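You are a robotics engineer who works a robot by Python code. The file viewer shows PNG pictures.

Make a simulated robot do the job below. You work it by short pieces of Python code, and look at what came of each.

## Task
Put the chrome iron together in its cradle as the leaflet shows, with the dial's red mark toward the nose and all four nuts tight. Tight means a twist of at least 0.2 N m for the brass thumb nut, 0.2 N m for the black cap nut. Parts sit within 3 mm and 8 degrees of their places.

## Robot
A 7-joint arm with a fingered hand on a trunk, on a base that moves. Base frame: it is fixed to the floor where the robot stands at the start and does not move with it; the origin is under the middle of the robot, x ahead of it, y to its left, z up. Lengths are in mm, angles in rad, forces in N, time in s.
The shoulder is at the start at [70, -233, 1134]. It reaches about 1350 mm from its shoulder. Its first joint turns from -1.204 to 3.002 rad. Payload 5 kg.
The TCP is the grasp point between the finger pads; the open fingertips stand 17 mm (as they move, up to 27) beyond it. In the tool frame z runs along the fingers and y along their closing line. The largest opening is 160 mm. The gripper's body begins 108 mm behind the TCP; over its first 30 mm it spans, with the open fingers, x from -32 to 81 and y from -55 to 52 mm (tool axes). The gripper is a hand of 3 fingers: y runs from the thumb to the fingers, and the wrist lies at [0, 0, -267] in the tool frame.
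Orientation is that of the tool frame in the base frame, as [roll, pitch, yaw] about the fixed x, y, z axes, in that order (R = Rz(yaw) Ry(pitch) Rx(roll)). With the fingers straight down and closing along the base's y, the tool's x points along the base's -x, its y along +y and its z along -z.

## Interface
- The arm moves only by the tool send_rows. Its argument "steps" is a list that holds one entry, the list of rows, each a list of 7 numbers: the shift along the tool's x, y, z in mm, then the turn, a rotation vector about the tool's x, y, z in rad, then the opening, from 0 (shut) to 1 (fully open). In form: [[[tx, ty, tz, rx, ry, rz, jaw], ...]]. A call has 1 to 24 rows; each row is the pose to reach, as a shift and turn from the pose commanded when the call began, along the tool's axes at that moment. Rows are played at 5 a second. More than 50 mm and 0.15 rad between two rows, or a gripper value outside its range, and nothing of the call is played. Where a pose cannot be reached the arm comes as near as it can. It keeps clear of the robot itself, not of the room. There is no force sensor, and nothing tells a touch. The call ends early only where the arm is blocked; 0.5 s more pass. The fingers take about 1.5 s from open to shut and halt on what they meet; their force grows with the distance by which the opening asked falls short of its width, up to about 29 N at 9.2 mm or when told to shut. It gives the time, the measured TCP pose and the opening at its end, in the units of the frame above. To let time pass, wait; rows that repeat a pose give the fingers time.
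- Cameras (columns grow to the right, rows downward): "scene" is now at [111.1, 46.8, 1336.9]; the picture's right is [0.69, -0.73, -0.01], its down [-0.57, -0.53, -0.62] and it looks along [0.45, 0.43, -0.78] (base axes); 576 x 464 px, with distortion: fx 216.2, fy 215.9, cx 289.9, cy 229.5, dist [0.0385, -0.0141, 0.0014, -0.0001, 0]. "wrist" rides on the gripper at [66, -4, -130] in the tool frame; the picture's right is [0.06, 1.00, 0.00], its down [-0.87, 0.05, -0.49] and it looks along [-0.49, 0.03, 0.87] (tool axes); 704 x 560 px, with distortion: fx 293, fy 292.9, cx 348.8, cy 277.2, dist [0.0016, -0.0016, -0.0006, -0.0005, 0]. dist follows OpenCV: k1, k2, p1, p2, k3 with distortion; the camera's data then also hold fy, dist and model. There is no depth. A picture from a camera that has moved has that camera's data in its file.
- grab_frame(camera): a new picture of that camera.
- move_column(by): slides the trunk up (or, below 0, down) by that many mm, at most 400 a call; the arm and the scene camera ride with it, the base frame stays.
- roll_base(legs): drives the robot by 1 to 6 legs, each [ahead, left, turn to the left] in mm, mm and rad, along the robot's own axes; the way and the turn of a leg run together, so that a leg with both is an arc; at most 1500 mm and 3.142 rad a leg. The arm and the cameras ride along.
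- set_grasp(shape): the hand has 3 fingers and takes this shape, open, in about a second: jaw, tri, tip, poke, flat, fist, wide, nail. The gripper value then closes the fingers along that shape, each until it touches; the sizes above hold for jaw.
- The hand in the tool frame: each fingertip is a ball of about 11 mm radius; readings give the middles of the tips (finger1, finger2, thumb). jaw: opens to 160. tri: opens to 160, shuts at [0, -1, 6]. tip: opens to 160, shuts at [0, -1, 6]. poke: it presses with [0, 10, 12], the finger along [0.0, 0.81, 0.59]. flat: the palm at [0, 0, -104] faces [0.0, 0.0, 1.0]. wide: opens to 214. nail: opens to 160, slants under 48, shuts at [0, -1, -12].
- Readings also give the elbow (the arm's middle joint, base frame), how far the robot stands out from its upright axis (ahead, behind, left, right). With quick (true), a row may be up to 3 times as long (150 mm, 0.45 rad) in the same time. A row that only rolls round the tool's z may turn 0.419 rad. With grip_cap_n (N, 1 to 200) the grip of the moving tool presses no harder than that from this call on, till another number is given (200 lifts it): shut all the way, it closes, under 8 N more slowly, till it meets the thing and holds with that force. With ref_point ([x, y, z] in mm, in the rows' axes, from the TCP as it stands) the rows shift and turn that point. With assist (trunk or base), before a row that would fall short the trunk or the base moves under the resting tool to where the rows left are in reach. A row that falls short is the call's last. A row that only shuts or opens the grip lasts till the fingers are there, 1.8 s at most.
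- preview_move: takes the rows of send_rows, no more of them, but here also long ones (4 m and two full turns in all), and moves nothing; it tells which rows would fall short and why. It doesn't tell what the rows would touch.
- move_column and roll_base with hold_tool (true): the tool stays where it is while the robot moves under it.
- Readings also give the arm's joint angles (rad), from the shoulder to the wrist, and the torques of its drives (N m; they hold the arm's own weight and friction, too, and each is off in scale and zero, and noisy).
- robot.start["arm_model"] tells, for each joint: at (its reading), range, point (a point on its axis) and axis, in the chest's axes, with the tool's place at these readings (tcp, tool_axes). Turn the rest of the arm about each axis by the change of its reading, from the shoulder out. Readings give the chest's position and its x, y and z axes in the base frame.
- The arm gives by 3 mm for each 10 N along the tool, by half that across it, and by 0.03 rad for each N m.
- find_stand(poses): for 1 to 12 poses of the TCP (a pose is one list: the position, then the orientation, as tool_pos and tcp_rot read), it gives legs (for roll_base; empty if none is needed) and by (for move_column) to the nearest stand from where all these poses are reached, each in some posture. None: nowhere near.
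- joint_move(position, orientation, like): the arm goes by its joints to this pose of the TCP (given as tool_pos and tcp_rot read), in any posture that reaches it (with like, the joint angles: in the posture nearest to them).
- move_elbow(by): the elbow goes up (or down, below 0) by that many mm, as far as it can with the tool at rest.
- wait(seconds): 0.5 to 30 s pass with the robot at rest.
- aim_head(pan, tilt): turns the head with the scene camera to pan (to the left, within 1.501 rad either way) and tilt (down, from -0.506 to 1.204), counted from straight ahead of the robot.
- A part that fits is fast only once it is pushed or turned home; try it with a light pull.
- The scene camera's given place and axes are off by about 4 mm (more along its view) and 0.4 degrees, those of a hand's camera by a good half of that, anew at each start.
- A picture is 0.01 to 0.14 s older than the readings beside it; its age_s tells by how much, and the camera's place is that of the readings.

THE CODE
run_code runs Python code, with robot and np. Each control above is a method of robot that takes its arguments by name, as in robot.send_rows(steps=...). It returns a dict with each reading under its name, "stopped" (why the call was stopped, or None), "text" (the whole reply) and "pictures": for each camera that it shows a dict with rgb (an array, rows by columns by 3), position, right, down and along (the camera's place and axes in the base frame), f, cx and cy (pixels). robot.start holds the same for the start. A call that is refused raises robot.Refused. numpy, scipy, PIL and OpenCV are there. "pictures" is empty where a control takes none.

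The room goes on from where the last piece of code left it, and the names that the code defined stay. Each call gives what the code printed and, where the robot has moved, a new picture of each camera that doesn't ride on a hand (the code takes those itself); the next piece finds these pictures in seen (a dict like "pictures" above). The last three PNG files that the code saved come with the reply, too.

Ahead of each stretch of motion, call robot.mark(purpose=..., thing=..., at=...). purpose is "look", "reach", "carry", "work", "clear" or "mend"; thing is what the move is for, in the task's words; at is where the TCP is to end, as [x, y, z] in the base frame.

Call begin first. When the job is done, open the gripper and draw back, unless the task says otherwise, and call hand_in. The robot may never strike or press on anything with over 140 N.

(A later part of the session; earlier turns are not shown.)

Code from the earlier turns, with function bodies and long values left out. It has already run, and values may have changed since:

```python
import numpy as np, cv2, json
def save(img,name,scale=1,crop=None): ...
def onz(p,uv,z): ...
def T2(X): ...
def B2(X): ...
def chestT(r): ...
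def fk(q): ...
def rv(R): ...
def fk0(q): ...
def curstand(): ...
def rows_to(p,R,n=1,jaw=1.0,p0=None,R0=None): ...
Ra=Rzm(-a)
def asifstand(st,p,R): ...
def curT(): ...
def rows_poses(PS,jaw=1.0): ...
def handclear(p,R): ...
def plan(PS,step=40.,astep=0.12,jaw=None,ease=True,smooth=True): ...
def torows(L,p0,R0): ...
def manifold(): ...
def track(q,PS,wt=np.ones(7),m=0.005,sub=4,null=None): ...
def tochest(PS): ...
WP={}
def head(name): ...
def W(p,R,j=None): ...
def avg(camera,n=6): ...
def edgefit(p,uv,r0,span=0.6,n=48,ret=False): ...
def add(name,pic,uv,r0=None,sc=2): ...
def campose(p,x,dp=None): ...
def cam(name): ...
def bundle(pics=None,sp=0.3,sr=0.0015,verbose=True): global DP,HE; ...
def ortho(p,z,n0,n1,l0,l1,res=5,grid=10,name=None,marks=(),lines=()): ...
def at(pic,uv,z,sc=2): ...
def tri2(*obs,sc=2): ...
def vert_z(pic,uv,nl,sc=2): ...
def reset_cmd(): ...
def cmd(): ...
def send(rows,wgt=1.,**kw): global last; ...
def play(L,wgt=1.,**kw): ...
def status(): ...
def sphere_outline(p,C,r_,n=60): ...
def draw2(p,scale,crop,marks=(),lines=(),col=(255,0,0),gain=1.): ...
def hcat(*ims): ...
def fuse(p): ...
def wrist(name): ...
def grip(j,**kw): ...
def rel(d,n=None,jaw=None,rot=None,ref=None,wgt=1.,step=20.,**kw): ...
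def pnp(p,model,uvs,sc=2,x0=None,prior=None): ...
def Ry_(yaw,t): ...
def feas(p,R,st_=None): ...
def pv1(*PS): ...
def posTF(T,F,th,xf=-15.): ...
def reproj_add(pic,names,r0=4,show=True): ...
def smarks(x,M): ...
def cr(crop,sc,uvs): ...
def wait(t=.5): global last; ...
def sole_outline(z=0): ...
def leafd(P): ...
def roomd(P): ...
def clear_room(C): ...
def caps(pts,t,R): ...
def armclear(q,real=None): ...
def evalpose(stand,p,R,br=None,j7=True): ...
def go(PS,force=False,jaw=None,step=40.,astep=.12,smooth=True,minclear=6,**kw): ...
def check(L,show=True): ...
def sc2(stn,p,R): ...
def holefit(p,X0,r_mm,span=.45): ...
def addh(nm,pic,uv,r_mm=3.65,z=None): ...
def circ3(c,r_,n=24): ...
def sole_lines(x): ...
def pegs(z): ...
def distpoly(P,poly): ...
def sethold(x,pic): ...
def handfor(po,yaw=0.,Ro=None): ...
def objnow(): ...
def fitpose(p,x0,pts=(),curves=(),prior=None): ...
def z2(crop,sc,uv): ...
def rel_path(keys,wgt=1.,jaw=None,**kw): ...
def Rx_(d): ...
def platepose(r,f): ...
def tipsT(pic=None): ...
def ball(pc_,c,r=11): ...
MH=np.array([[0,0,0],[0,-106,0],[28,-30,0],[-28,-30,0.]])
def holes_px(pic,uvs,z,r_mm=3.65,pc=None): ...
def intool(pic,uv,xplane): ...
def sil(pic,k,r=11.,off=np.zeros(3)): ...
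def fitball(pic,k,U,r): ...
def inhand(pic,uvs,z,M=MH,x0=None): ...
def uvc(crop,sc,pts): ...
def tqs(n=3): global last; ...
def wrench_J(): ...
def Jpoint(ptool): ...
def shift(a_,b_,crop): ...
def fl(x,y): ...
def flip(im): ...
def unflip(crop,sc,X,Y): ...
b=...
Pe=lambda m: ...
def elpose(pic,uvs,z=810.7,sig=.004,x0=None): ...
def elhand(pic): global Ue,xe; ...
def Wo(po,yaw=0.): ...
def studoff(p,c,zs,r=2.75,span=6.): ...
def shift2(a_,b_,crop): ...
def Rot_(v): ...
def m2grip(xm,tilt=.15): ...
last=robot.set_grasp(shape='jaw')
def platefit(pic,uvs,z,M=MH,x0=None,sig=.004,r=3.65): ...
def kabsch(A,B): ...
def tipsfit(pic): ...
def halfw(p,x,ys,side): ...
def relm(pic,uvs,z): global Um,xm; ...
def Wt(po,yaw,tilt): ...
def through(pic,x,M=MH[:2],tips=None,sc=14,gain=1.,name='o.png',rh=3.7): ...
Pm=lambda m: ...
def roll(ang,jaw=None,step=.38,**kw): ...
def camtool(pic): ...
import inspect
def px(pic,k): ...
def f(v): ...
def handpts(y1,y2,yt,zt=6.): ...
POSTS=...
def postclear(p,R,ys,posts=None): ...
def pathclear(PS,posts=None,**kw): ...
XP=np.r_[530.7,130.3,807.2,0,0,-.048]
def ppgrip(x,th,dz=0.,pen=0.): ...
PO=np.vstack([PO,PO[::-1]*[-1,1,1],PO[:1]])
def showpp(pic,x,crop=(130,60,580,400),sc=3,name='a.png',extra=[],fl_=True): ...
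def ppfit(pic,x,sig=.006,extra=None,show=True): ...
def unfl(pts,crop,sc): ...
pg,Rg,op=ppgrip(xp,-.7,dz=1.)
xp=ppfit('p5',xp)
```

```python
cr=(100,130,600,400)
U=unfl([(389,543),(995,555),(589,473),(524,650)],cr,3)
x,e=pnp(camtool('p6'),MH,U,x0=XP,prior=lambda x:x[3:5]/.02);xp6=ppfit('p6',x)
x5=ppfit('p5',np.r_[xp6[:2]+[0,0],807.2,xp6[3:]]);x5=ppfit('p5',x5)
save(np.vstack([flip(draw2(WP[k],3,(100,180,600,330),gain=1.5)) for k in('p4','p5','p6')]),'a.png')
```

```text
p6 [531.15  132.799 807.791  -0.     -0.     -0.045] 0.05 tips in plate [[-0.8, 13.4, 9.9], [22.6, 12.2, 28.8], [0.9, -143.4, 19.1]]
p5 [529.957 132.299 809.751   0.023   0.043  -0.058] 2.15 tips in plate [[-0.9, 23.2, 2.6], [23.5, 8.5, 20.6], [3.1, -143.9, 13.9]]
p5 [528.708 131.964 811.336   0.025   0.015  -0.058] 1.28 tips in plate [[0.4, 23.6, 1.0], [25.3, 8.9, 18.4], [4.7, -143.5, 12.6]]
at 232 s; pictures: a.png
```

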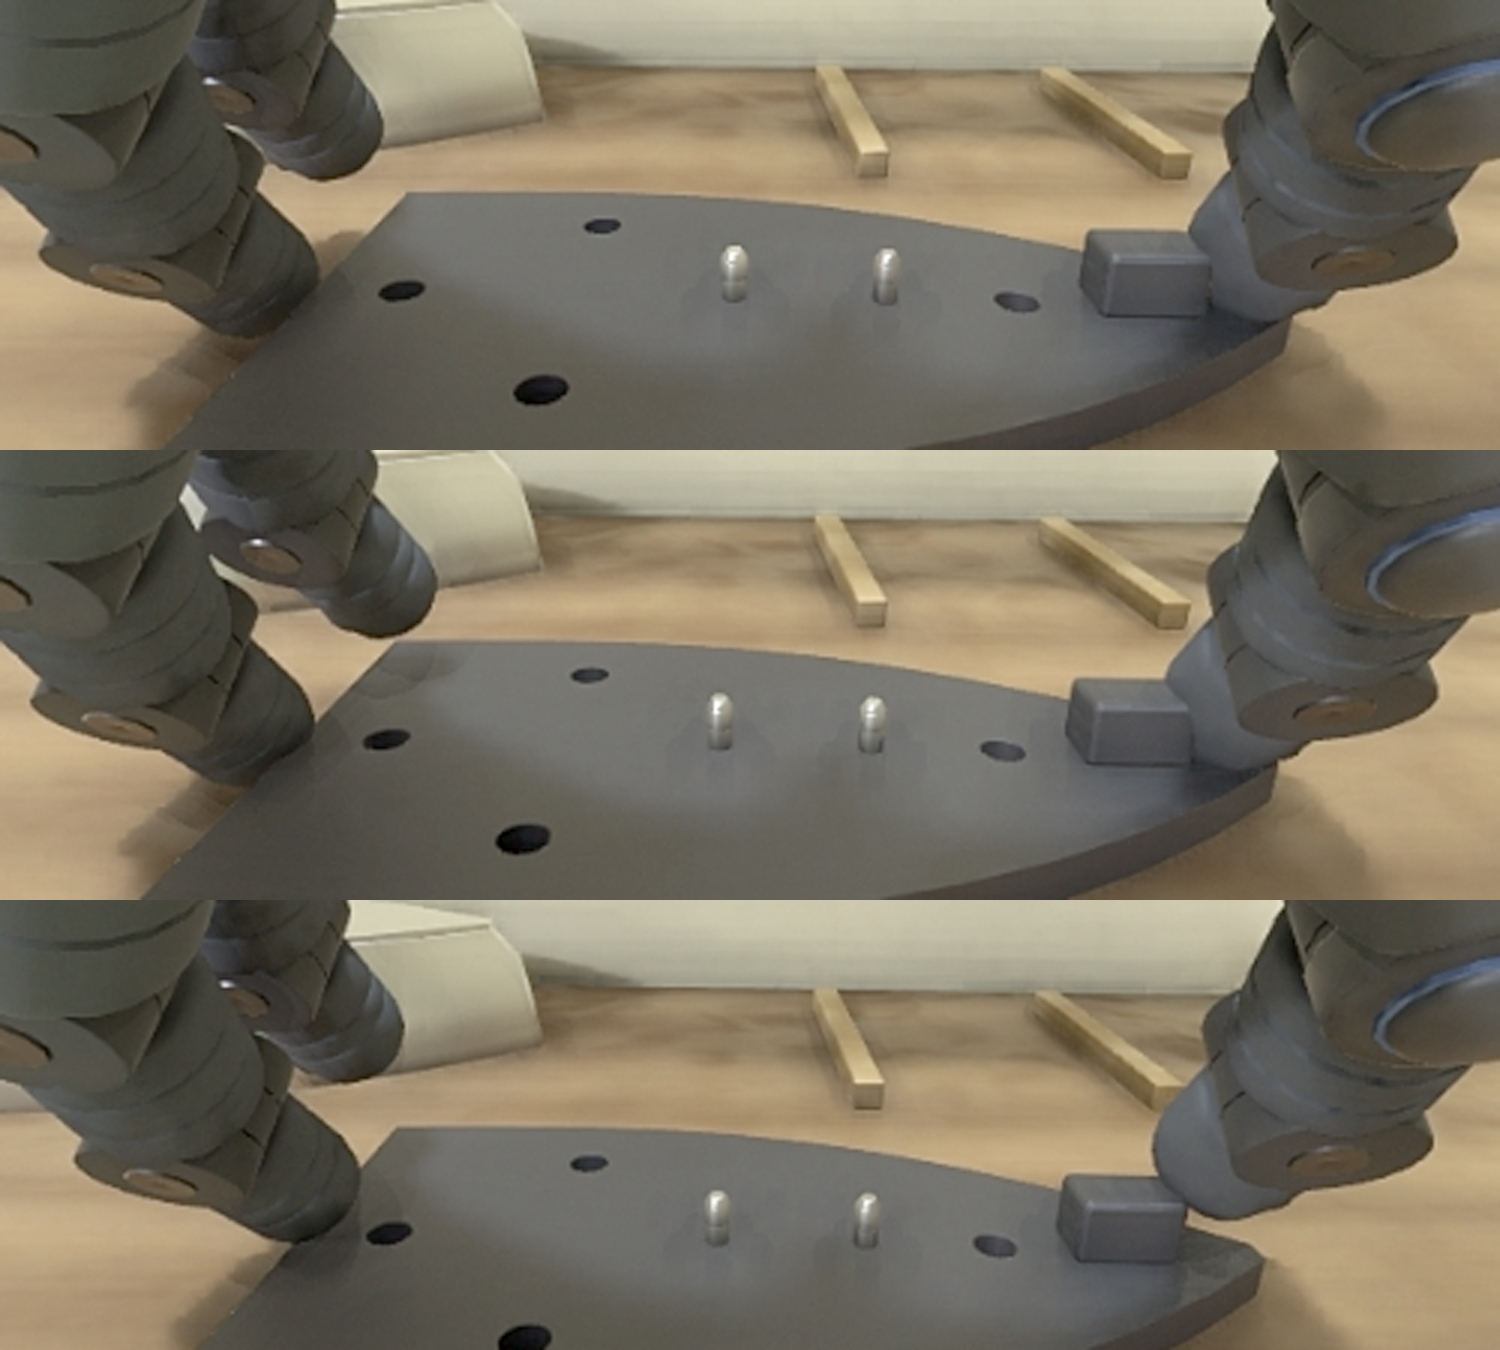

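```python
pc=camtool('p1');U=unfl([(708,950),(2,975)],(130,60,580,400),3)
print([T2(onz(pc,(u+.5)/2-.5,810.5+1.3)).round(1) for u in U])
def ppgrip3(x,dz=0.,lean=0.,op=150.6):
    R=Rot_(x[3:]);P=np.array([[15,15+9.8,3.3+dz],[-15,15+9.8,3.3+dz],[0,-135.6-11.8,11.8+dz]])[[1,0,2]]
    Tl=np.array([[15,85.3,6.7],[-15,85.3,6.7],[0,-86.9,5.7]])
    X=x[:3]+P@R.T;cT=Tl.mean(0);cX=X.mean(0);U_,S_,V_=np.linalg.svd((X-cX).T@(Tl-cT));Rh=U_@np.diag([1,1,np.linalg.det(U_@V_)])@V_
    Rh=Rot_(R[:,1]*-lean)@Rh;return cX-Rh@cT,Rh
def qfor(PS):
    L=plan(PS);q=np.array(last['joint angles']);t,R,_,_=fk(q);p0,R0=curT();c,Rc=chestT(last)
    P_=tochest(L);dR=R0.T@(Rc@R);dp=Rc.T@(Rc@t+c-p0);return track(q,[(p+dp,Rr@dR) for p,Rr in P_],sub=2)
for n,l,yaw in((505,132,-.05),(506,120,-.16),(507,110,-.22),(507,100,-.25)):
    x=np.r_[n,l,807.3,0,0,yaw];O=T2(smarks(x,np.vstack([np.linspace(PO[i],PO[i+1],8) for i in range(len(PO)-1)])))
    d=np.hypot(np.maximum(O[:,0]-455.5,0),np.maximum(69-O[:,1],0)).min()
    pg,Rg=ppgrip3(x);print((n,l,yaw),'cradle gap %.1f'%d,pg.round(1),Rg[:,2].round(3),'clear',[round(armclear(qfor([W(pg+dd,Rg)])[-1])[0],1) for dd in([0,0,0],[0,0,12],[-10,0,15],[-20,0,30])],qfor([W(pg,Rg)])[-1].round(2))
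```

```text
[array([453.7,  71.8, 811.8]), array([453.6, 153.1, 811.8])]
(505, 132, -0.05) cradle gap 1.8 [502.   71.9 821. ] [-0.002 -0.043 -0.999] clear [np.float64(-5.8), np.float64(-11.2), np.float64(-3.8), np.float64(-0.1)] [ 2.59  0.07 -2.19  1.54 -1.15  0.99  0.48]
(506, 120, -0.16) cradle gap 0.0 [496.4  60.6 821. ] [-0.007 -0.043 -0.999] clear [np.float64(-3.2), np.float64(-8.1), np.float64(-0.4), np.float64(4.1)] [ 2.58  0.08 -2.19  1.53 -1.18  0.98  0.56]
(507, 110, -0.22) cradle gap 0.0 [493.9  51.3 821. ] [-0.009 -0.042 -0.999] clear [np.float64(-2.3), np.float64(-7.0), np.float64(1.0), np.float64(5.9)] [ 2.57  0.08 -2.2   1.52 -1.2   0.98  0.59]
(507, 100, -0.25) cradle gap 0.0 [492.1  41.7 821. ] [-0.011 -0.042 -0.999] clear [np.float64(-1.7), np.float64(-6.1), np.float64(2.1), np.float64(7.3)] [ 2.57  0.09 -2.21  1.51 -1.21  0.98  0.6 ]
at 232 s; pictures: none, as the robot has not moved
```

```python
print(curstand(),T2(np.array(last['elbow'])))
x=np.r_[507,120,807.3,0,0,-.12];pg,Rg=ppgrip3(x);q=qfor([W(pg,Rg)])[-1];cl,C=armclear(q);d=roomd(C[:,:3])-C[:,3];i=d.argmin();print(i,C[i].round(),C[33].round(),C[41].round(),C[10].round())
for nn in (507,497,487,477):
    pg,Rg=ppgrip3(np.r_[nn,120,807.3,0,0,-.12]);print(nn,pg.round(1),feas(pg,Rg))
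```

```text
(np.float64(2.9919884657838622), np.float64(598.6701495857469), np.float64(-0.9116105751935413), np.float64(738.2)) [-121.455    2.091 1129.1  ]
38 [ 488.  104. 1108.   42.] [ 471.  147. 1136.   46.] [ 501.   72. 1087.   39.] [  49.  141. 1199.   60.]
507 [499.8  60.2 821. ] n20 best 0.03 q[ 2.74 -0.04 -2.51  1.59 -0.59  1.12  0.84] room 2 self 65
497 [489.8  60.2 821. ] n19 best 0.15 q[ 2.7   0.02 -2.4   1.59 -0.82  1.08  0.71] room 7 self 80
487 [479.8  60.2 821. ] n19 best 0.28 q[ 2.63  0.09 -2.26  1.58 -1.07  1.    0.58] room 14 self 87
477 [469.8  60.2 821. ] n18 best 0.33 q[ 2.61  0.12 -2.22  1.6  -1.13  0.97  0.55] room 22 self 90
at 232 s; pictures: none, as the robot has not moved
```

```python
xg=np.r_[502,70,807.3,0,0,-.33];O=T2(smarks(xg,PO))
print(last['elbow'],B2([49,141,1199]))
a=ortho(camtool('m16'),800,310,600,-130,160,3,marks=[(415,-55),(504,-73)],lines=[O[:,:2]])
b=ortho(cam('w1'),800,310,600,-130,160,3,marks=[(415,-55),(504,-73)],lines=[O[:,:2]])
save(np.hstack([a,b]),'a.png')
OO=T2(smarks(xg,np.vstack([np.linspace(PO[i],PO[i+1],8) for i in range(len(PO)-1)])));print(np.hypot(np.maximum(OO[:,0]-455,0),np.maximum(70-OO[:,1],0)).min())
pg,Rg=ppgrip3(xg);print(pg,[round(armclear(qfor([W(pg+dd,Rg)])[-1])[0],1) for dd in([0,0,0],[0,0,12],[-10,0,15],[-20,0,30])],feas(pg,Rg))
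```

```text
[-114.2, -41.4, 1129.1] [  -4.558  149.202 1199.   ]
Traceback (most recent call last):
  File "code187", line 4, in <module>
    b=ortho(cam('w1'),800,310,600,-130,160,3,marks=[(415,-55),(504,-73)],lines=[O[:,:2]])
  File "code45", line 7, in ortho
    N,Lg=np.meshgrid(nn,ll,indexing='ij');X=B2(np.stack([N,Lg,np.full_like(N,z)],-1)).reshape(-1,3)
                                            ~~^^^^^^^^^^^^^^^^^^^^^^^^^^^^^^^^^^^^^^^
  File "code5", line 19, in B2
    return np.stack([X[...,0]*c-X[...,1]*s_,X[...,0]*s_+X[...,1]*c,X[...,2]],-1)
                     ~~~~~~~~^~
ValueError: operands could not be broadcast together with shapes (870,870) (870,870,3)
at 232 s; pictures: none, as the robot has not moved
```

```python
a=0.365;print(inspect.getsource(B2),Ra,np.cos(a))
_A=float(np.arctan2(Ra[1,0],Ra[0,0]));a=_A;print(a)
def B2(X): return np.array(X,float)@Ra.T
def T2(X): return np.array(X,float)@Ra
i1=ortho(camtool('m16'),800,310,600,-130,160,2.5,marks=[(415,-55),(504,-73)],lines=[O[:,:2]])
i2=ortho(cam('w1'),800,310,600,-130,160,2.5,marks=[(415,-55),(504,-73)],lines=[O[:,:2]])
save(np.hstack([i1,i2]),'a.png')
OO=T2(smarks(xg,np.vstack([np.linspace(PO[i],PO[i+1],8) for i in range(len(PO)-1)])));print(np.hypot(np.maximum(OO[:,0]-455,0),np.maximum(70-OO[:,1],0)).min())
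pg,Rg=ppgrip3(xg);print(pg,[round(armclear(qfor([W(pg+dd,Rg)])[-1])[0],1) for dd in([0,0,0],[0,0,12],[-10,0,15],[-20,0,30])],feas(pg,Rg))
print(armclear(np.array(last['joint angles']))[1][[0,10,33,41]].round(),T2(last['elbow']))
```

```text
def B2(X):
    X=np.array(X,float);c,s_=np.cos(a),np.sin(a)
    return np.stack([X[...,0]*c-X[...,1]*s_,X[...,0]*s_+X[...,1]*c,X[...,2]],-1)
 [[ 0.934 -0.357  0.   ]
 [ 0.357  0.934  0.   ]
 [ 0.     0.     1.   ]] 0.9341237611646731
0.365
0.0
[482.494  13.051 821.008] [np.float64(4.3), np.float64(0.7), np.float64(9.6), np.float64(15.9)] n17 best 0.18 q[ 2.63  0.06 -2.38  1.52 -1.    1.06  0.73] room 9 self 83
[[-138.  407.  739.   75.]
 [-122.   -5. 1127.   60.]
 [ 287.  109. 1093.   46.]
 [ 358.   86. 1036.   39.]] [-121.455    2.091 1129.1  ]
at 232 s; pictures: a.png
```

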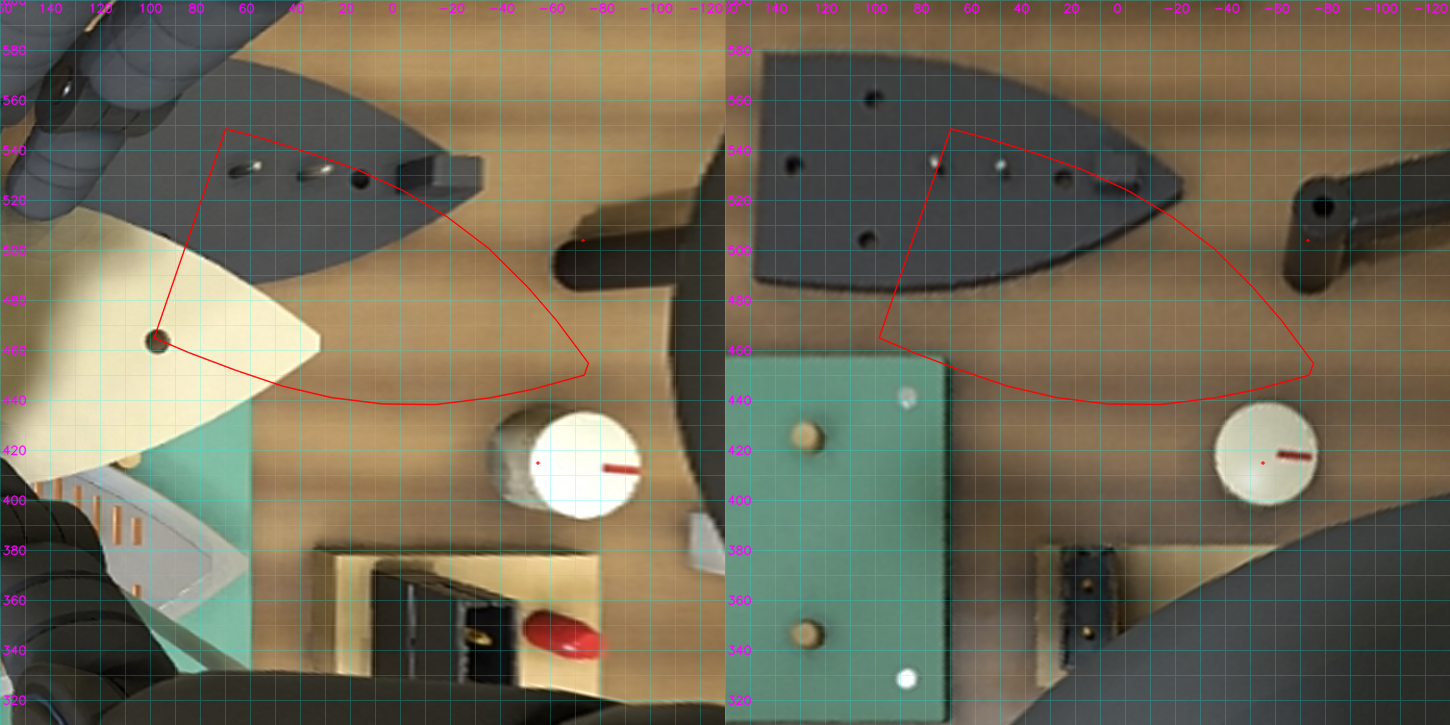

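```python
def pose_from(x,lean,Fz=3.3,Tz=11.5,Fw=None):
    R=Rot_(x[3:]);F=x[:3]+R@[0,15+9.3,Fz];T=x[:3]+R@[0,-135.6-11.,Tz]
    if Fw is not None:F[2]=Fw
    return posTF(T,F,lean,xf=15.)[:2]
def pitched(n,l,yaw,ph,zt=800.6):
    """plate resting on its heel's bottom edge; n,l: where the rear hole would lie when flat"""
    Rz=Rot_([0,0,yaw]);e=np.array([n,l,zt])+Rz@[0,15,0];R=Rz@Rot_([-ph,0,0]);return np.r_[e+R@[0,-15,7],rv(R)]
POd=np.vstack([np.linspace(PO[i],PO[i+1],8) for i in range(len(PO)-1)])
def cradlegap(x,nc=454.5,lc=70.8,zc=811.1):
    O=T2(smarks(x,POd+[0,0,-7]));d=np.sqrt(np.maximum(O[:,0]-nc,0)**2+np.maximum(lc-O[:,1],0)**2+np.maximum(O[:,2]-zc,0)**2);ins=O[O[:,1]>lc]
    return round(d.min(),1),round(nc-ins[:,0].min(),1)
def bodyclear(p,R):
    g=np.array([[x,y,z] for x in(-32,0,32) for y in np.linspace(-52,50,12) for z in np.linspace(-165,-108,7)]+[[x,y,z] for x in(50,66,81) for y in(-20,-4,12) for z in(-150,-132,-115)],float);X=g@R.T+p
    return [round(float(np.sqrt(np.maximum(np.hypot(X[:,0]-n,X[:,1]-l)-r,0)**2+np.maximum(X[:,2]-z,0)**2).min()),1) for n,l,z,r in (POSTS['front'],POSTS['rear'])]
for n,l,yaw,ph in((509,122,-.36,.27),(509,118,-.33,.27),(508,118,-.33,.3)):
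    x=pitched(n,l,yaw,ph)
    for lean in(-.5,-.6,-.7):
        pg,Rg=pose_from(x,lean,Fw=811);x0_=pitched(n,l,yaw,0.03);x0_[2]+=5;p2_,R2_=pose_from(x0_,lean,Fz=-1.5)
        print((n,l,yaw,ph,lean),cradlegap(x),bodyclear(pg,Rg),{k:v for k,v in postclear(pg,Rg,(84,72,84)).items() if v[0]<25},'|',bodyclear(p2_,R2_),{k:v for k,v in postclear(p2_,R2_,(91,91,91)).items() if v[0]<25},round(armclear(qfor([W(pg,Rg)])[-1])[0]))
```

```text
(509, 122, -0.36, 0.27, -0.5) (np.float64(2.2), np.float64(8.3)) [3.5, 80.9] {'front': (-12.4, 56)} | [9.1, 99.4] {'front': (5.4, 56)} 73
(509, 122, -0.36, 0.27, -0.6) (np.float64(2.2), np.float64(8.3)) [0.0, 68.7] {'front': (-16.9, 56)} | [10.5, 89.1] {'front': (4.7, 56)} 62
(509, 122, -0.36, 0.27, -0.7) (np.float64(2.2), np.float64(8.3)) [2.1, 59.8] {'front': (-12.2, 56)} | [5.6, 81.7] {'front': (4.6, 55)} 50
(509, 118, -0.33, 0.27, -0.5) (np.float64(2.4), np.float64(6.1)) [0.0, 84.7] {'front': (-7.0, 56)} | [16.4, 105.0] {'front': (13.1, 56)} 73
(509, 118, -0.33, 0.27, -0.6) (np.float64(2.4), np.float64(6.1)) [0.6, 73.7] {'front': (-9.1, 56)} | [17.8, 95.6] {'front': (12.4, 56)} 62
(509, 118, -0.33, 0.27, -0.7) (np.float64(2.4), np.float64(6.1)) [0.7, 66.1] {'front': (-5.5, 56)} | [6.6, 89.0] {'front': (8.3, 55)} 50
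(508, 118, -0.33, 0.3, -0.5) (np.float64(2.8), np.float64(6.9)) [2.8, 81.6] {'front': (-9.1, 56)} | [16.8, 104.7] {'front': (13.1, 56)} 75
(508, 118, -0.33, 0.3, -0.6) (np.float64(2.8), np.float64(6.9)) [0.2, 70.4] {'front': (-12.1, 56)} | [18.3, 95.4] {'front': (12.6, 56)} 63
(508, 118, -0.33, 0.3, -0.7) (np.float64(2.8), np.float64(6.9)) [2.1, 62.7] {'front': (-7.8, 56)} | [5.9, 88.9] {'front': (7.5, 55)} 51
at 232 s; pictures: none, as the robot has not moved
```

```python
for n,l,yaw,ph in((508.5,120,-.35,.27),(508,118,-.35,.28),(508,122,-.33,.28)):
    x=pitched(n,l,yaw,ph)
    for lean in(-.22,-.27,-.32):
        pg,Rg=pose_from(x,lean,Fw=811)
        print((n,l,yaw,ph,lean),cradlegap(x),bodyclear(pg,Rg),{k:v for k,v in postclear(pg,Rg,(84,72,84)).items() if v[0]<35},round(armclear(qfor([W(pg,Rg)])[-1])[0]),qfor([W(pg,Rg)])[-1].round(2))
for lean in(-.22,-.27,-.32):
    pg,Rg=pose_from(xp6,lean);print(lean,round(armclear(qfor([W(pg,Rg)])[-1])[0]))
x=pitched(508.5,120,-.35,0);print(T2(smarks(x,[[0,-165,0],[0,-152,0],[-20,-120,0]])).round())
```

```text
(508.5, 120, -0.35, 0.27, -0.22) (np.float64(2.0), np.float64(7.9)) [28.4, 102.8] {'front': (27.6, 56)} 23 [ 2.64  0.1  -2.08  1.69 -1.22  0.66  0.94]
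(508.5, 120, -0.35, 0.27, -0.27) (np.float64(2.0), np.float64(7.9)) [22.4, 98.6] {'front': (20.3, 56)} 36 [ 2.64  0.13 -2.06  1.73 -1.2   0.61  0.97]
(508.5, 120, -0.35, 0.27, -0.32) (np.float64(2.0), np.float64(7.9)) [17.4, 95.0] {'front': (13.1, 56)} 49 [ 2.64  0.16 -2.04  1.77 -1.18  0.55  1.  ]
(508, 118, -0.35, 0.28, -0.22) (np.float64(2.0), np.float64(8.4)) [28.9, 103.4] {'front': (28.0, 56)} 23 [ 2.64  0.1  -2.08  1.68 -1.23  0.66  0.93]
(508, 118, -0.35, 0.28, -0.27) (np.float64(2.0), np.float64(8.4)) [22.9, 99.2] {'front': (20.8, 56)} 35 [ 2.64  0.13 -2.06  1.73 -1.2   0.6   0.97]
(508, 118, -0.35, 0.28, -0.32) (np.float64(2.0), np.float64(8.4)) [18.0, 95.7] {'front': (13.5, 56)} 48 [ 2.64  0.16 -2.04  1.76 -1.18  0.55  1.  ]
(508, 122, -0.33, 0.28, -0.22) (np.float64(2.1), np.float64(7.7)) [27.8, 101.4] {'front': (27.3, 56)} 24 [ 2.64  0.1  -2.08  1.69 -1.22  0.65  0.92]
(508, 122, -0.33, 0.28, -0.27) (np.float64(2.1), np.float64(7.7)) [21.8, 97.3] {'front': (20.0, 56)} 36 [ 2.64  0.13 -2.06  1.73 -1.2   0.6   0.96]
(508, 122, -0.33, 0.28, -0.32) (np.float64(2.1), np.float64(7.7)) [16.6, 93.9] {'front': (12.7, 56)} 49 [ 2.64  0.16 -2.04  1.77 -1.17  0.55  0.99]
-0.22 21
-0.27 34
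-0.32 46
[[452. -35. 808.]
 [456. -23. 808.]
 [449.  14. 808.]]
at 232 s; pictures: none, as the robot has not moved
```

```python
robot.mark(purpose='mend',thing='black pressure plate',at=B2(pose_from(xp6,-.32)[0]).tolist())
p0=T2(curT()[0]);R0=Ra.T@curT()[1]
pg,Rg=pose_from(xp6,-.32,Fz=4.3,Tz=12.8)
go([W(p0+[0,0,3],R0,1.),W(pg+[0,0,9],Rg,1.),W(pg,Rg,1.)],step=10,grip_cap_n=200)
wrist('p7');xp=ppfit('p7',xp6);xp=ppfit('p7',xp);showpp('p7',xp,crop=(100,0,600,400),sc=3)
```

```text
rows 6 err 0.0 clear min 43 end 46 q end [ 2.52  0.27 -2.02  1.7  -0.98  0.66  0.78] | every row is in reach
t 233.6 tcp [532.1  71.9 824.3] z [ 0.313 -0.057 -0.948] y [ 0.122  0.992 -0.02 ] meas-cmd [-1.  -1.   0.2] [-4.5 -2.3  2.9] open 158.4 
   q [2.522, 0.269, -2.019, 1.703, -0.981, 0.658, 0.782] tq [43.07, 4.12, 14.38, -11.63, 0.68, -0.49, -0.19] clear 47 
p7 [529.884 132.389 807.846   0.     -0.001  -0.041] 0.04 tips in plate [[-0.0, 29.5, 4.1], [28.2, 28.6, 14.0], [-0.3, -151.9, 13.9]]
p7 [529.858 132.391 807.889   0.001  -0.     -0.041] 0.03 tips in plate [[0.0, 29.5, 4.1], [28.3, 28.6, 13.9], [-0.3, -151.9, 13.9]]
at 234 s; pictures: scene, a.png
```

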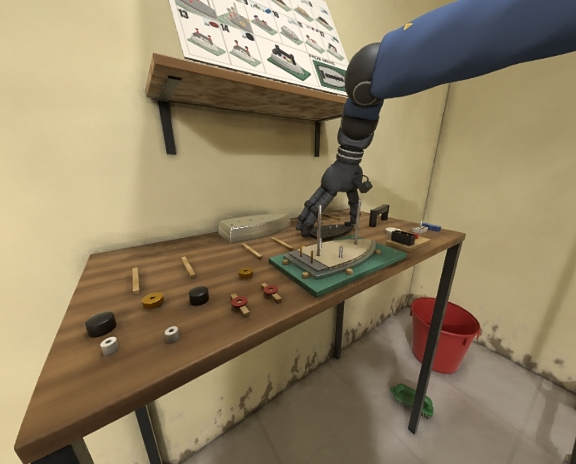

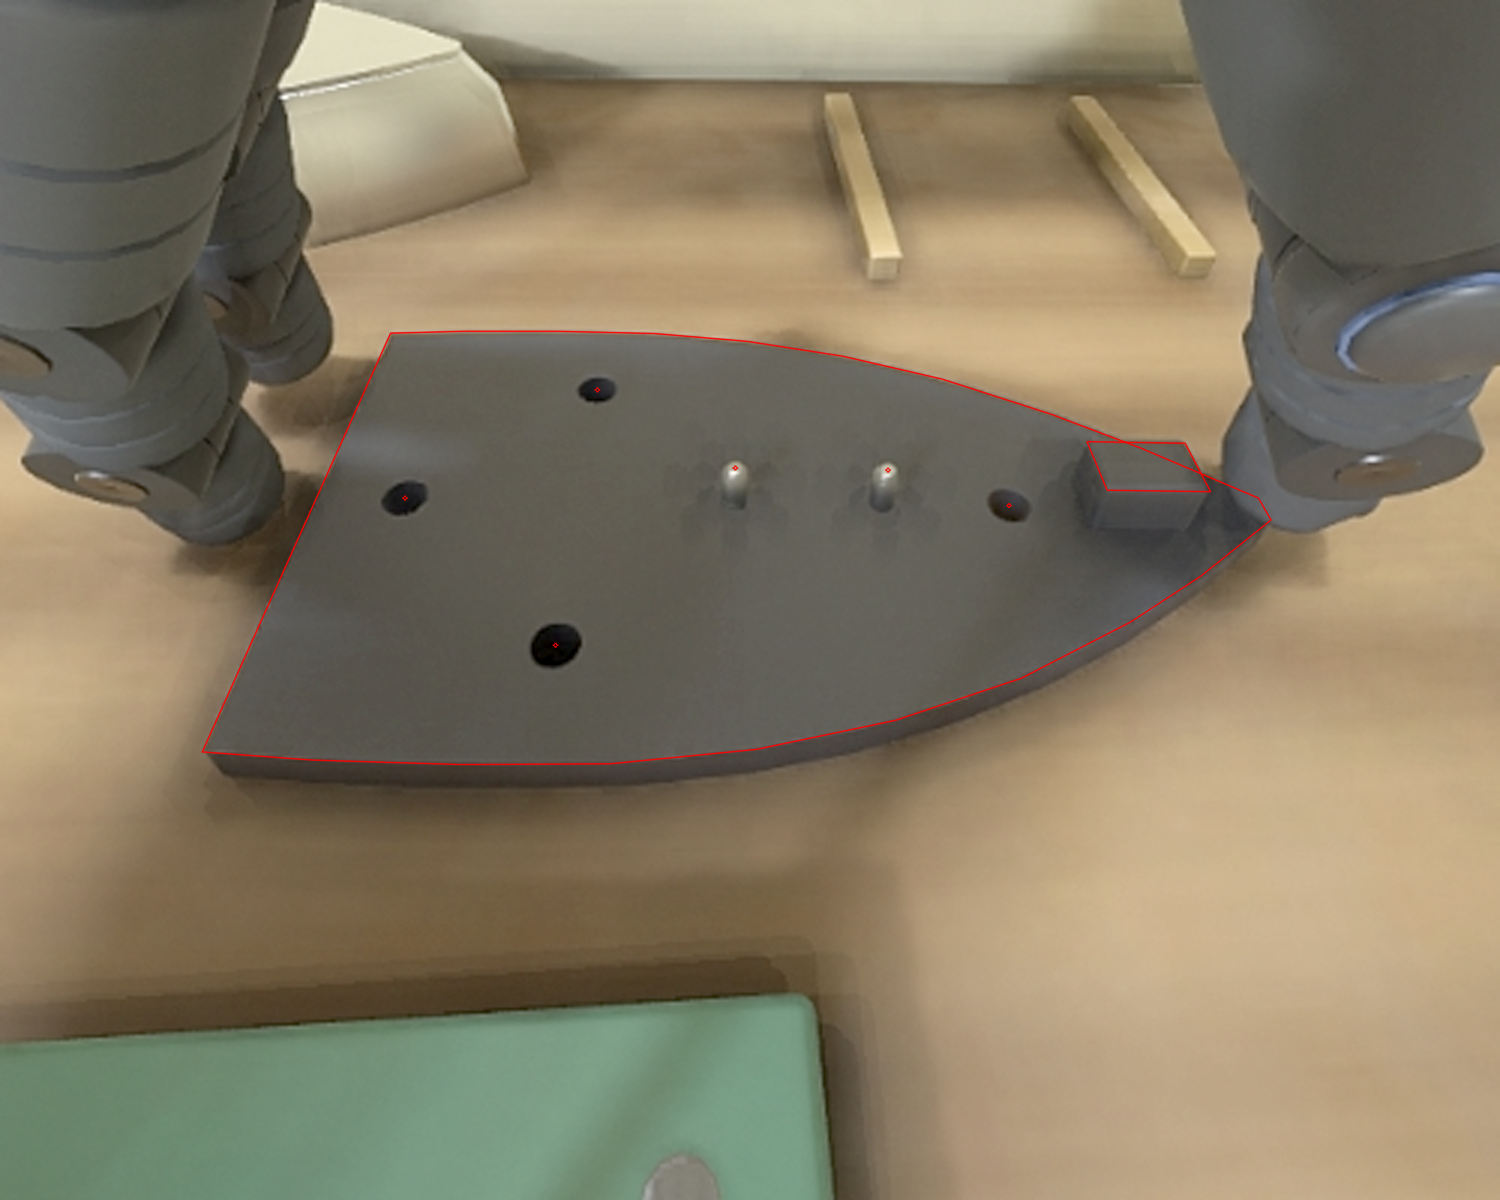

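```python
pc=camtool('p7');U=unfl([(812,996),(2,1044)],(100,0,600,400),3)
print([T2(onz(pc,(u+.5)/2-.5,xp[2]+3.)).round(1) for u in U])
F=tipsT()[0]
rel_path([([0,0,-.7],Rot_(xp[3:])@[.009,0,0],F,1.)])
grip(.88,grip_cap_n=7.5)
wrist('p8');xp=ppfit('p8',xp)
F=tipsT()[0];ax=Rot_([0,0,xp[5]])@[-1,0,0.]
rel_path([([0,0,0],ax*u,F) for u in(.02,.05,.09,.12)],grip_cap_n=7.5)
wrist('p9');x=pitched(xp[0],xp[1],xp[5],.12,xp[2]-7);print(last['fingertips']);showpp('p9',x,crop=(100,0,600,400),sc=3)
```

```text
[array([454.1,  69.9, 810.9]), array([454.2, 155.9, 810.9])]
t 234.2 tcp [532.4  72.1 823.4] z [ 0.309 -0.045 -0.95 ] y [ 0.123  0.992 -0.007] meas-cmd [-0.7 -0.6  0.7] [-0.5  1.6  1.1] open 158.4 
   q [2.515, 0.271, -2.018, 1.698, -0.981, 0.667, 0.78] tq [43.37, 4.23, 14.85, -12.07, 0.54, -0.42, -0.05] clear 46 
opening 143.5 tips [[15.6, 83.2, 6.6], [-15.1, 76.2, 8.0], [-0.1, -84.6, 4.7]]
p8 [530.929 132.675 808.672   0.001   0.     -0.045] 0.05 tips in plate [[-1.0, 22.8, 3.7], [27.9, 13.4, 12.1], [-0.2, -145.6, 11.6]]
t 236.7 tcp [532.1  73.6 832.1] z [ 0.309 -0.151 -0.939] y [ 0.123  0.985 -0.118] meas-cmd [-1.  -1.  -0.5] [ 7.6 -2.8  1.8] open 138.1 
   q [2.56, 0.234, -2.028, 1.719, -1.011, 0.611, 0.771] tq [39.53, 5.48, 11.95, -12.0, 0.08, -0.49, -0.23] clear 43 
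[[15.2, 82.0, 5.9], [-15.3, 81.0, 5.6], [-0.1, -82.3, 5.4]]
at 237 s; pictures: scene, a.png
```

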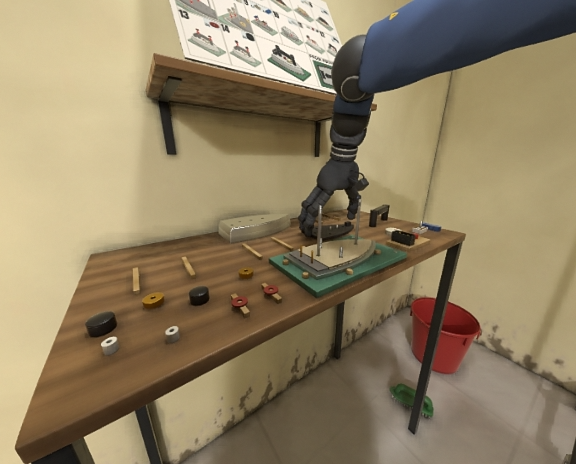

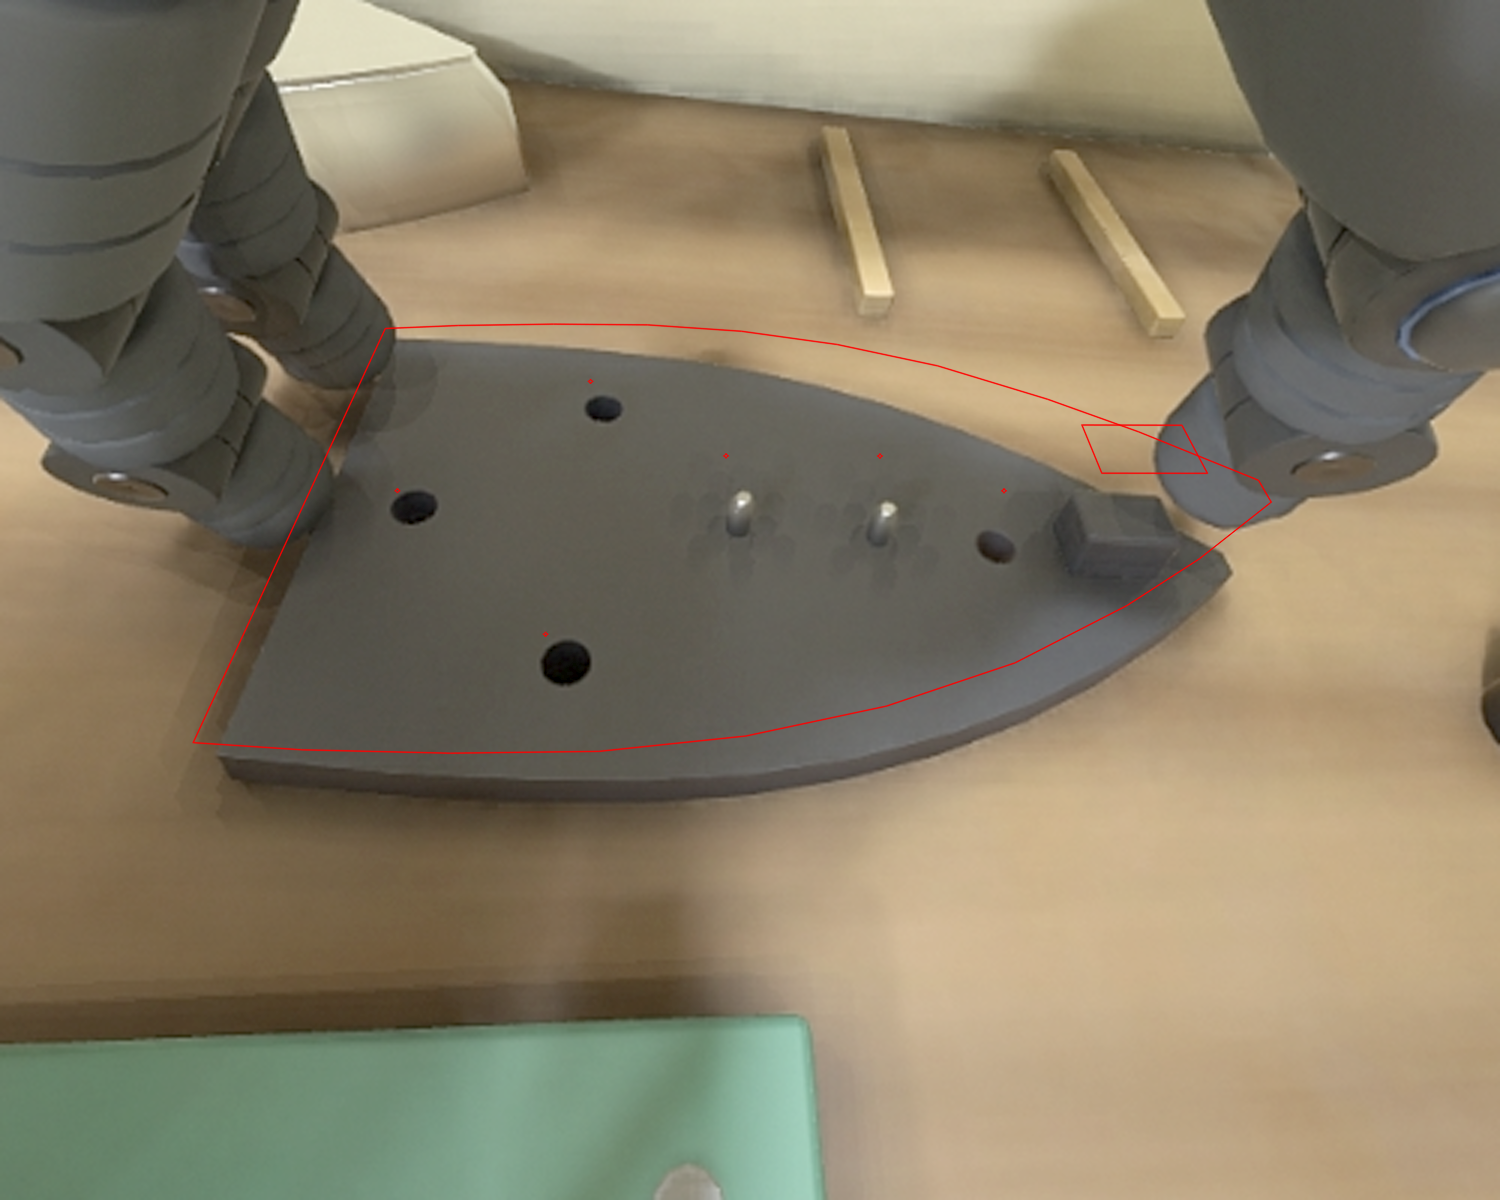

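```python
cr=(100,0,600,400)
U=unfl([(414,507),(995,546),(603,408),(566,662)],cr,3)
x,e=pnp(camtool('p9'),MH,U,x0=XP,prior=lambda x:x[3:5]/.02);xp=ppfit('p9',x)
pg,Rg=pose_from(xp,-.33,Fz=3.3,Tz=10.8);p0=T2(curT()[0]);R0=Ra.T@curT()[1]
go([W(p0+[0,0,1],R0,1.),W(pg+[0,0,3],Rg,1.),W(pg,Rg,1.)],step=8,grip_cap_n=200)
wrist('p10');xp=ppfit('p10',xp);print(last['fingertips'])
```

```text
p9 [529.823 130.865 807.478  -0.001   0.     -0.039] 0.04 tips in plate [[-1.1, 23.8, 4.5], [27.6, 21.6, 14.8], [-0.7, -139.3, 29.2]]
rows 4 err 0.0 clear min 43 end 50 q end [ 2.51  0.28 -2.01  1.7  -0.98  0.65  0.78] | every row is in reach
t 238.4 tcp [533.2  70.8 823.1] z [ 0.315 -0.056 -0.947] y [ 0.122  0.992 -0.018] meas-cmd [-0.6 -0.1  0.5] [-1.5  5.1 -2. ] open 158.5 
   q [2.513, 0.272, -2.012, 1.703, -0.988, 0.651, 0.778] tq [42.99, 4.54, 13.94, -12.1, 0.66, -0.6, 0.0] clear 47 
p10 [530.298 131.997 807.789   0.     -0.     -0.038] 0.05 tips in plate [[1.2, 29.9, 3.4], [29.0, 28.0, 13.0], [-1.4, -153.0, 12.7]]
[[14.4, 90.4, 6.0], [-15.1, 90.7, 5.8], [0.2, -92.2, 4.4]]
at 238 s; pictures: scene
```

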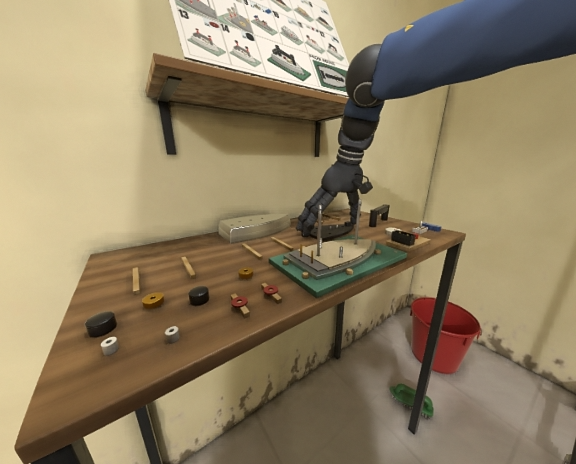

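```python
def look(nm):
    global xp
    wrist(nm);xp=ppfit(nm,xp,sig=.05);print('   tips',last['fingertips'],'op',last['opening'],'tq',last['joint torques'])
grip(.9,grip_cap_n=5)
F=tipsT()[0];ax=Rot_([0,0,xp[5]])@[-1,0,0.]
rel_path([([0,0,-.5],ax*-.01,F),([0,0,-1],ax*-.02,F)],wgt=.1);look('p11')
grip(.82,grip_cap_n=22);look('p12')
F=tipsT()[0]
rel_path([([0,0,.5],ax*.015,F),([0,0,1],ax*.03,F)],wgt=.3);look('p13');showpp('p13',xp,crop=cr,sc=3)
```

```text
opening 146.6 tips [[15.8, 84.2, 5.8], [-14.5, 80.6, 7.0], [-0.2, -85.1, 6.1]]
t 240.2 tcp [533.5  70.  822.1] z [ 0.317 -0.042 -0.948] y [ 0.123  0.992 -0.002] meas-cmd [-0.2 -0.7  2.2] [-6.5  3.8 -2.4] open 145.4 
   q [2.506, 0.278, -2.009, 1.698, -0.984, 0.658, 0.777] tq [38.45, 2.44, 11.55, -8.97, 0.36, 0.09, 0.06] clear 48 
p11 [530.942 131.963 807.981   0.005   0.003  -0.041] 0.11 tips in plate [[-1.1, 23.1, 3.2], [28.5, 15.5, 10.7], [-0.4, -146.3, 10.0]]
   tips [[15.8, 84.2, 5.8], [-15.1, 78.9, 8.5], [0.3, -84.7, 5.3]] op 145.4 tq [38.45, 2.44, 11.55, -8.97, 0.36, 0.09, 0.06]
opening 140.0 tips [[15.6, 82.3, 6.0], [-15.1, 72.9, 8.7], [0.8, -82.8, 4.7]]
p12 [530.57  131.766 807.936   0.001  -0.     -0.04 ] 0.12 tips in plate [[-0.8, 20.9, 3.4], [28.3, 9.1, 10.6], [-0.9, -144.7, 10.1]]
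   tips [[15.6, 82.3, 6.0], [-15.1, 72.9, 8.7], [0.8, -82.8, 4.7]] op 140.0 tq [37.53, 3.03, 13.6, -8.91, 0.84, 0.53, 0.18]
t 241.9 tcp [532.6  70.7 823.9] z [ 0.315 -0.053 -0.948] y [ 0.12   0.993 -0.016] meas-cmd [-1.1 -0.1  0.3] [10.4  4.2  0.2] open 139.3 
   q [2.512, 0.272, -2.011, 1.7, -0.99, 0.653, 0.773] tq [42.47, 3.99, 15.64, -11.4, 0.82, -0.24, -0.13] clear 47 
p13 [529.738 133.069 808.712  -0.006  -0.001  -0.038] 0.04 tips in plate [[-0.8, 20.7, 3.4], [28.3, 8.8, 10.8], [-0.9, -144.9, 10.9]]
   tips [[15.6, 82.3, 6.0], [-15.1, 72.8, 8.5], [0.8, -82.8, 4.7]] op 139.3 tq [42.47, 3.99, 15.64, -11.4, 0.82, -0.24, -0.13]
at 242 s; pictures: scene, a.png
```

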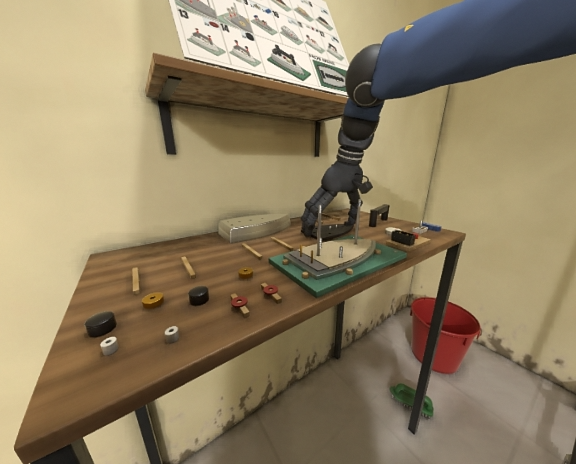

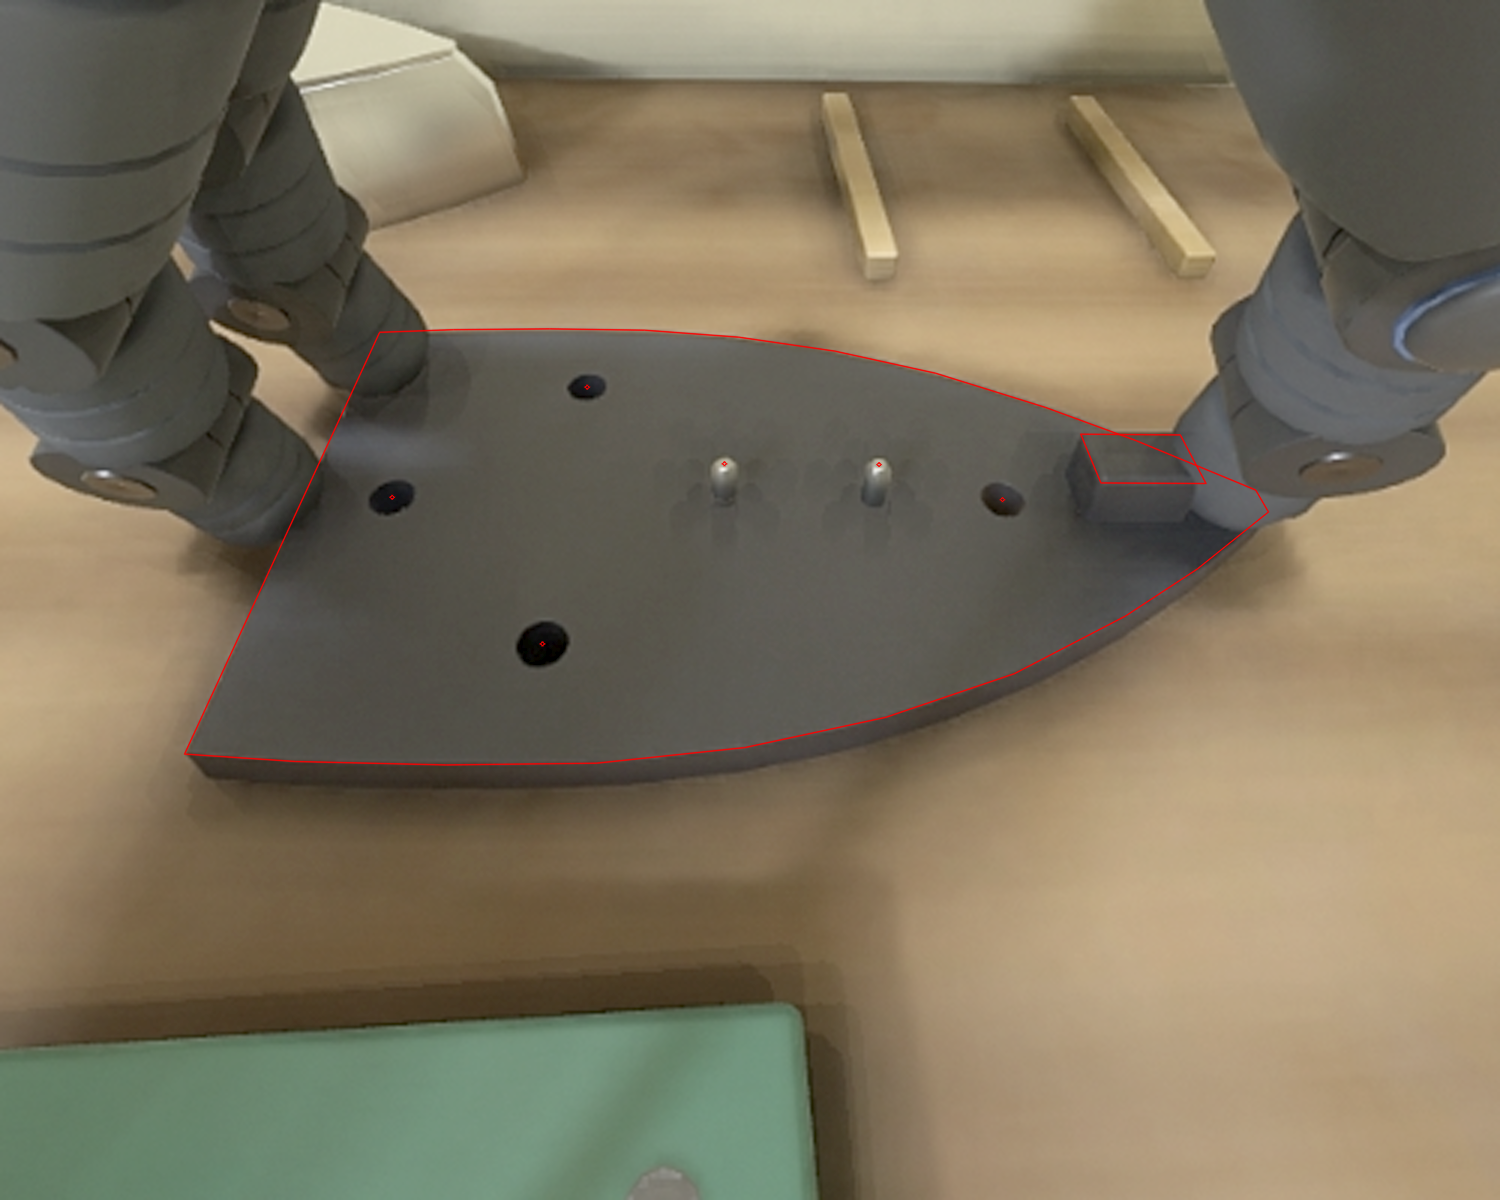

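```python
def pitchup(ang,nm,n=2,dz=0.):
    global xp
    F=tipsT()[0];ax=Rot_([0,0,xp[5]])@[-1,0,0.]
    rel_path([([0,0,dz*u],ax*ang*u,F) for u in np.linspace(0,1,n+1)[1:]],wgt=.5)
    R=Rot_(ax*ang);e=xp[:3]+Rot_(xp[3:])@[0,15,-7];xp=np.r_[e+R@(xp[:3]-e),rv(R@Rot_(xp[3:]))];look(nm)
pitchup(.03,'p14');showpp('p14',xp,crop=cr,sc=3)
```

```text
t 242.7 tcp [534.6  73.1 826.2] z [ 0.316 -0.078 -0.945] y [ 0.119  0.992 -0.042] meas-cmd [0.9 1.8 0.2] [13.6  2.1  1.1] open 139.0 
   q [2.529, 0.262, -2.021, 1.707, -0.984, 0.642, 0.775] tq [41.83, 4.95, 14.49, -14.53, 0.67, -1.36, -0.18] clear 45 
p14 [531.614 135.552 809.077  -0.032   0.002  -0.036] 0.19 tips in plate [[-0.7, 20.1, 3.6], [28.0, 9.6, 11.3], [-0.7, -144.8, 11.3]]
   tips [[15.6, 82.3, 6.0], [-14.8, 74.1, 8.3], [0.6, -82.1, 4.7]] op 139.0 tq [41.83, 4.95, 14.49, -14.53, 0.67, -1.36, -0.18]
at 243 s; pictures: scene, a.png
```

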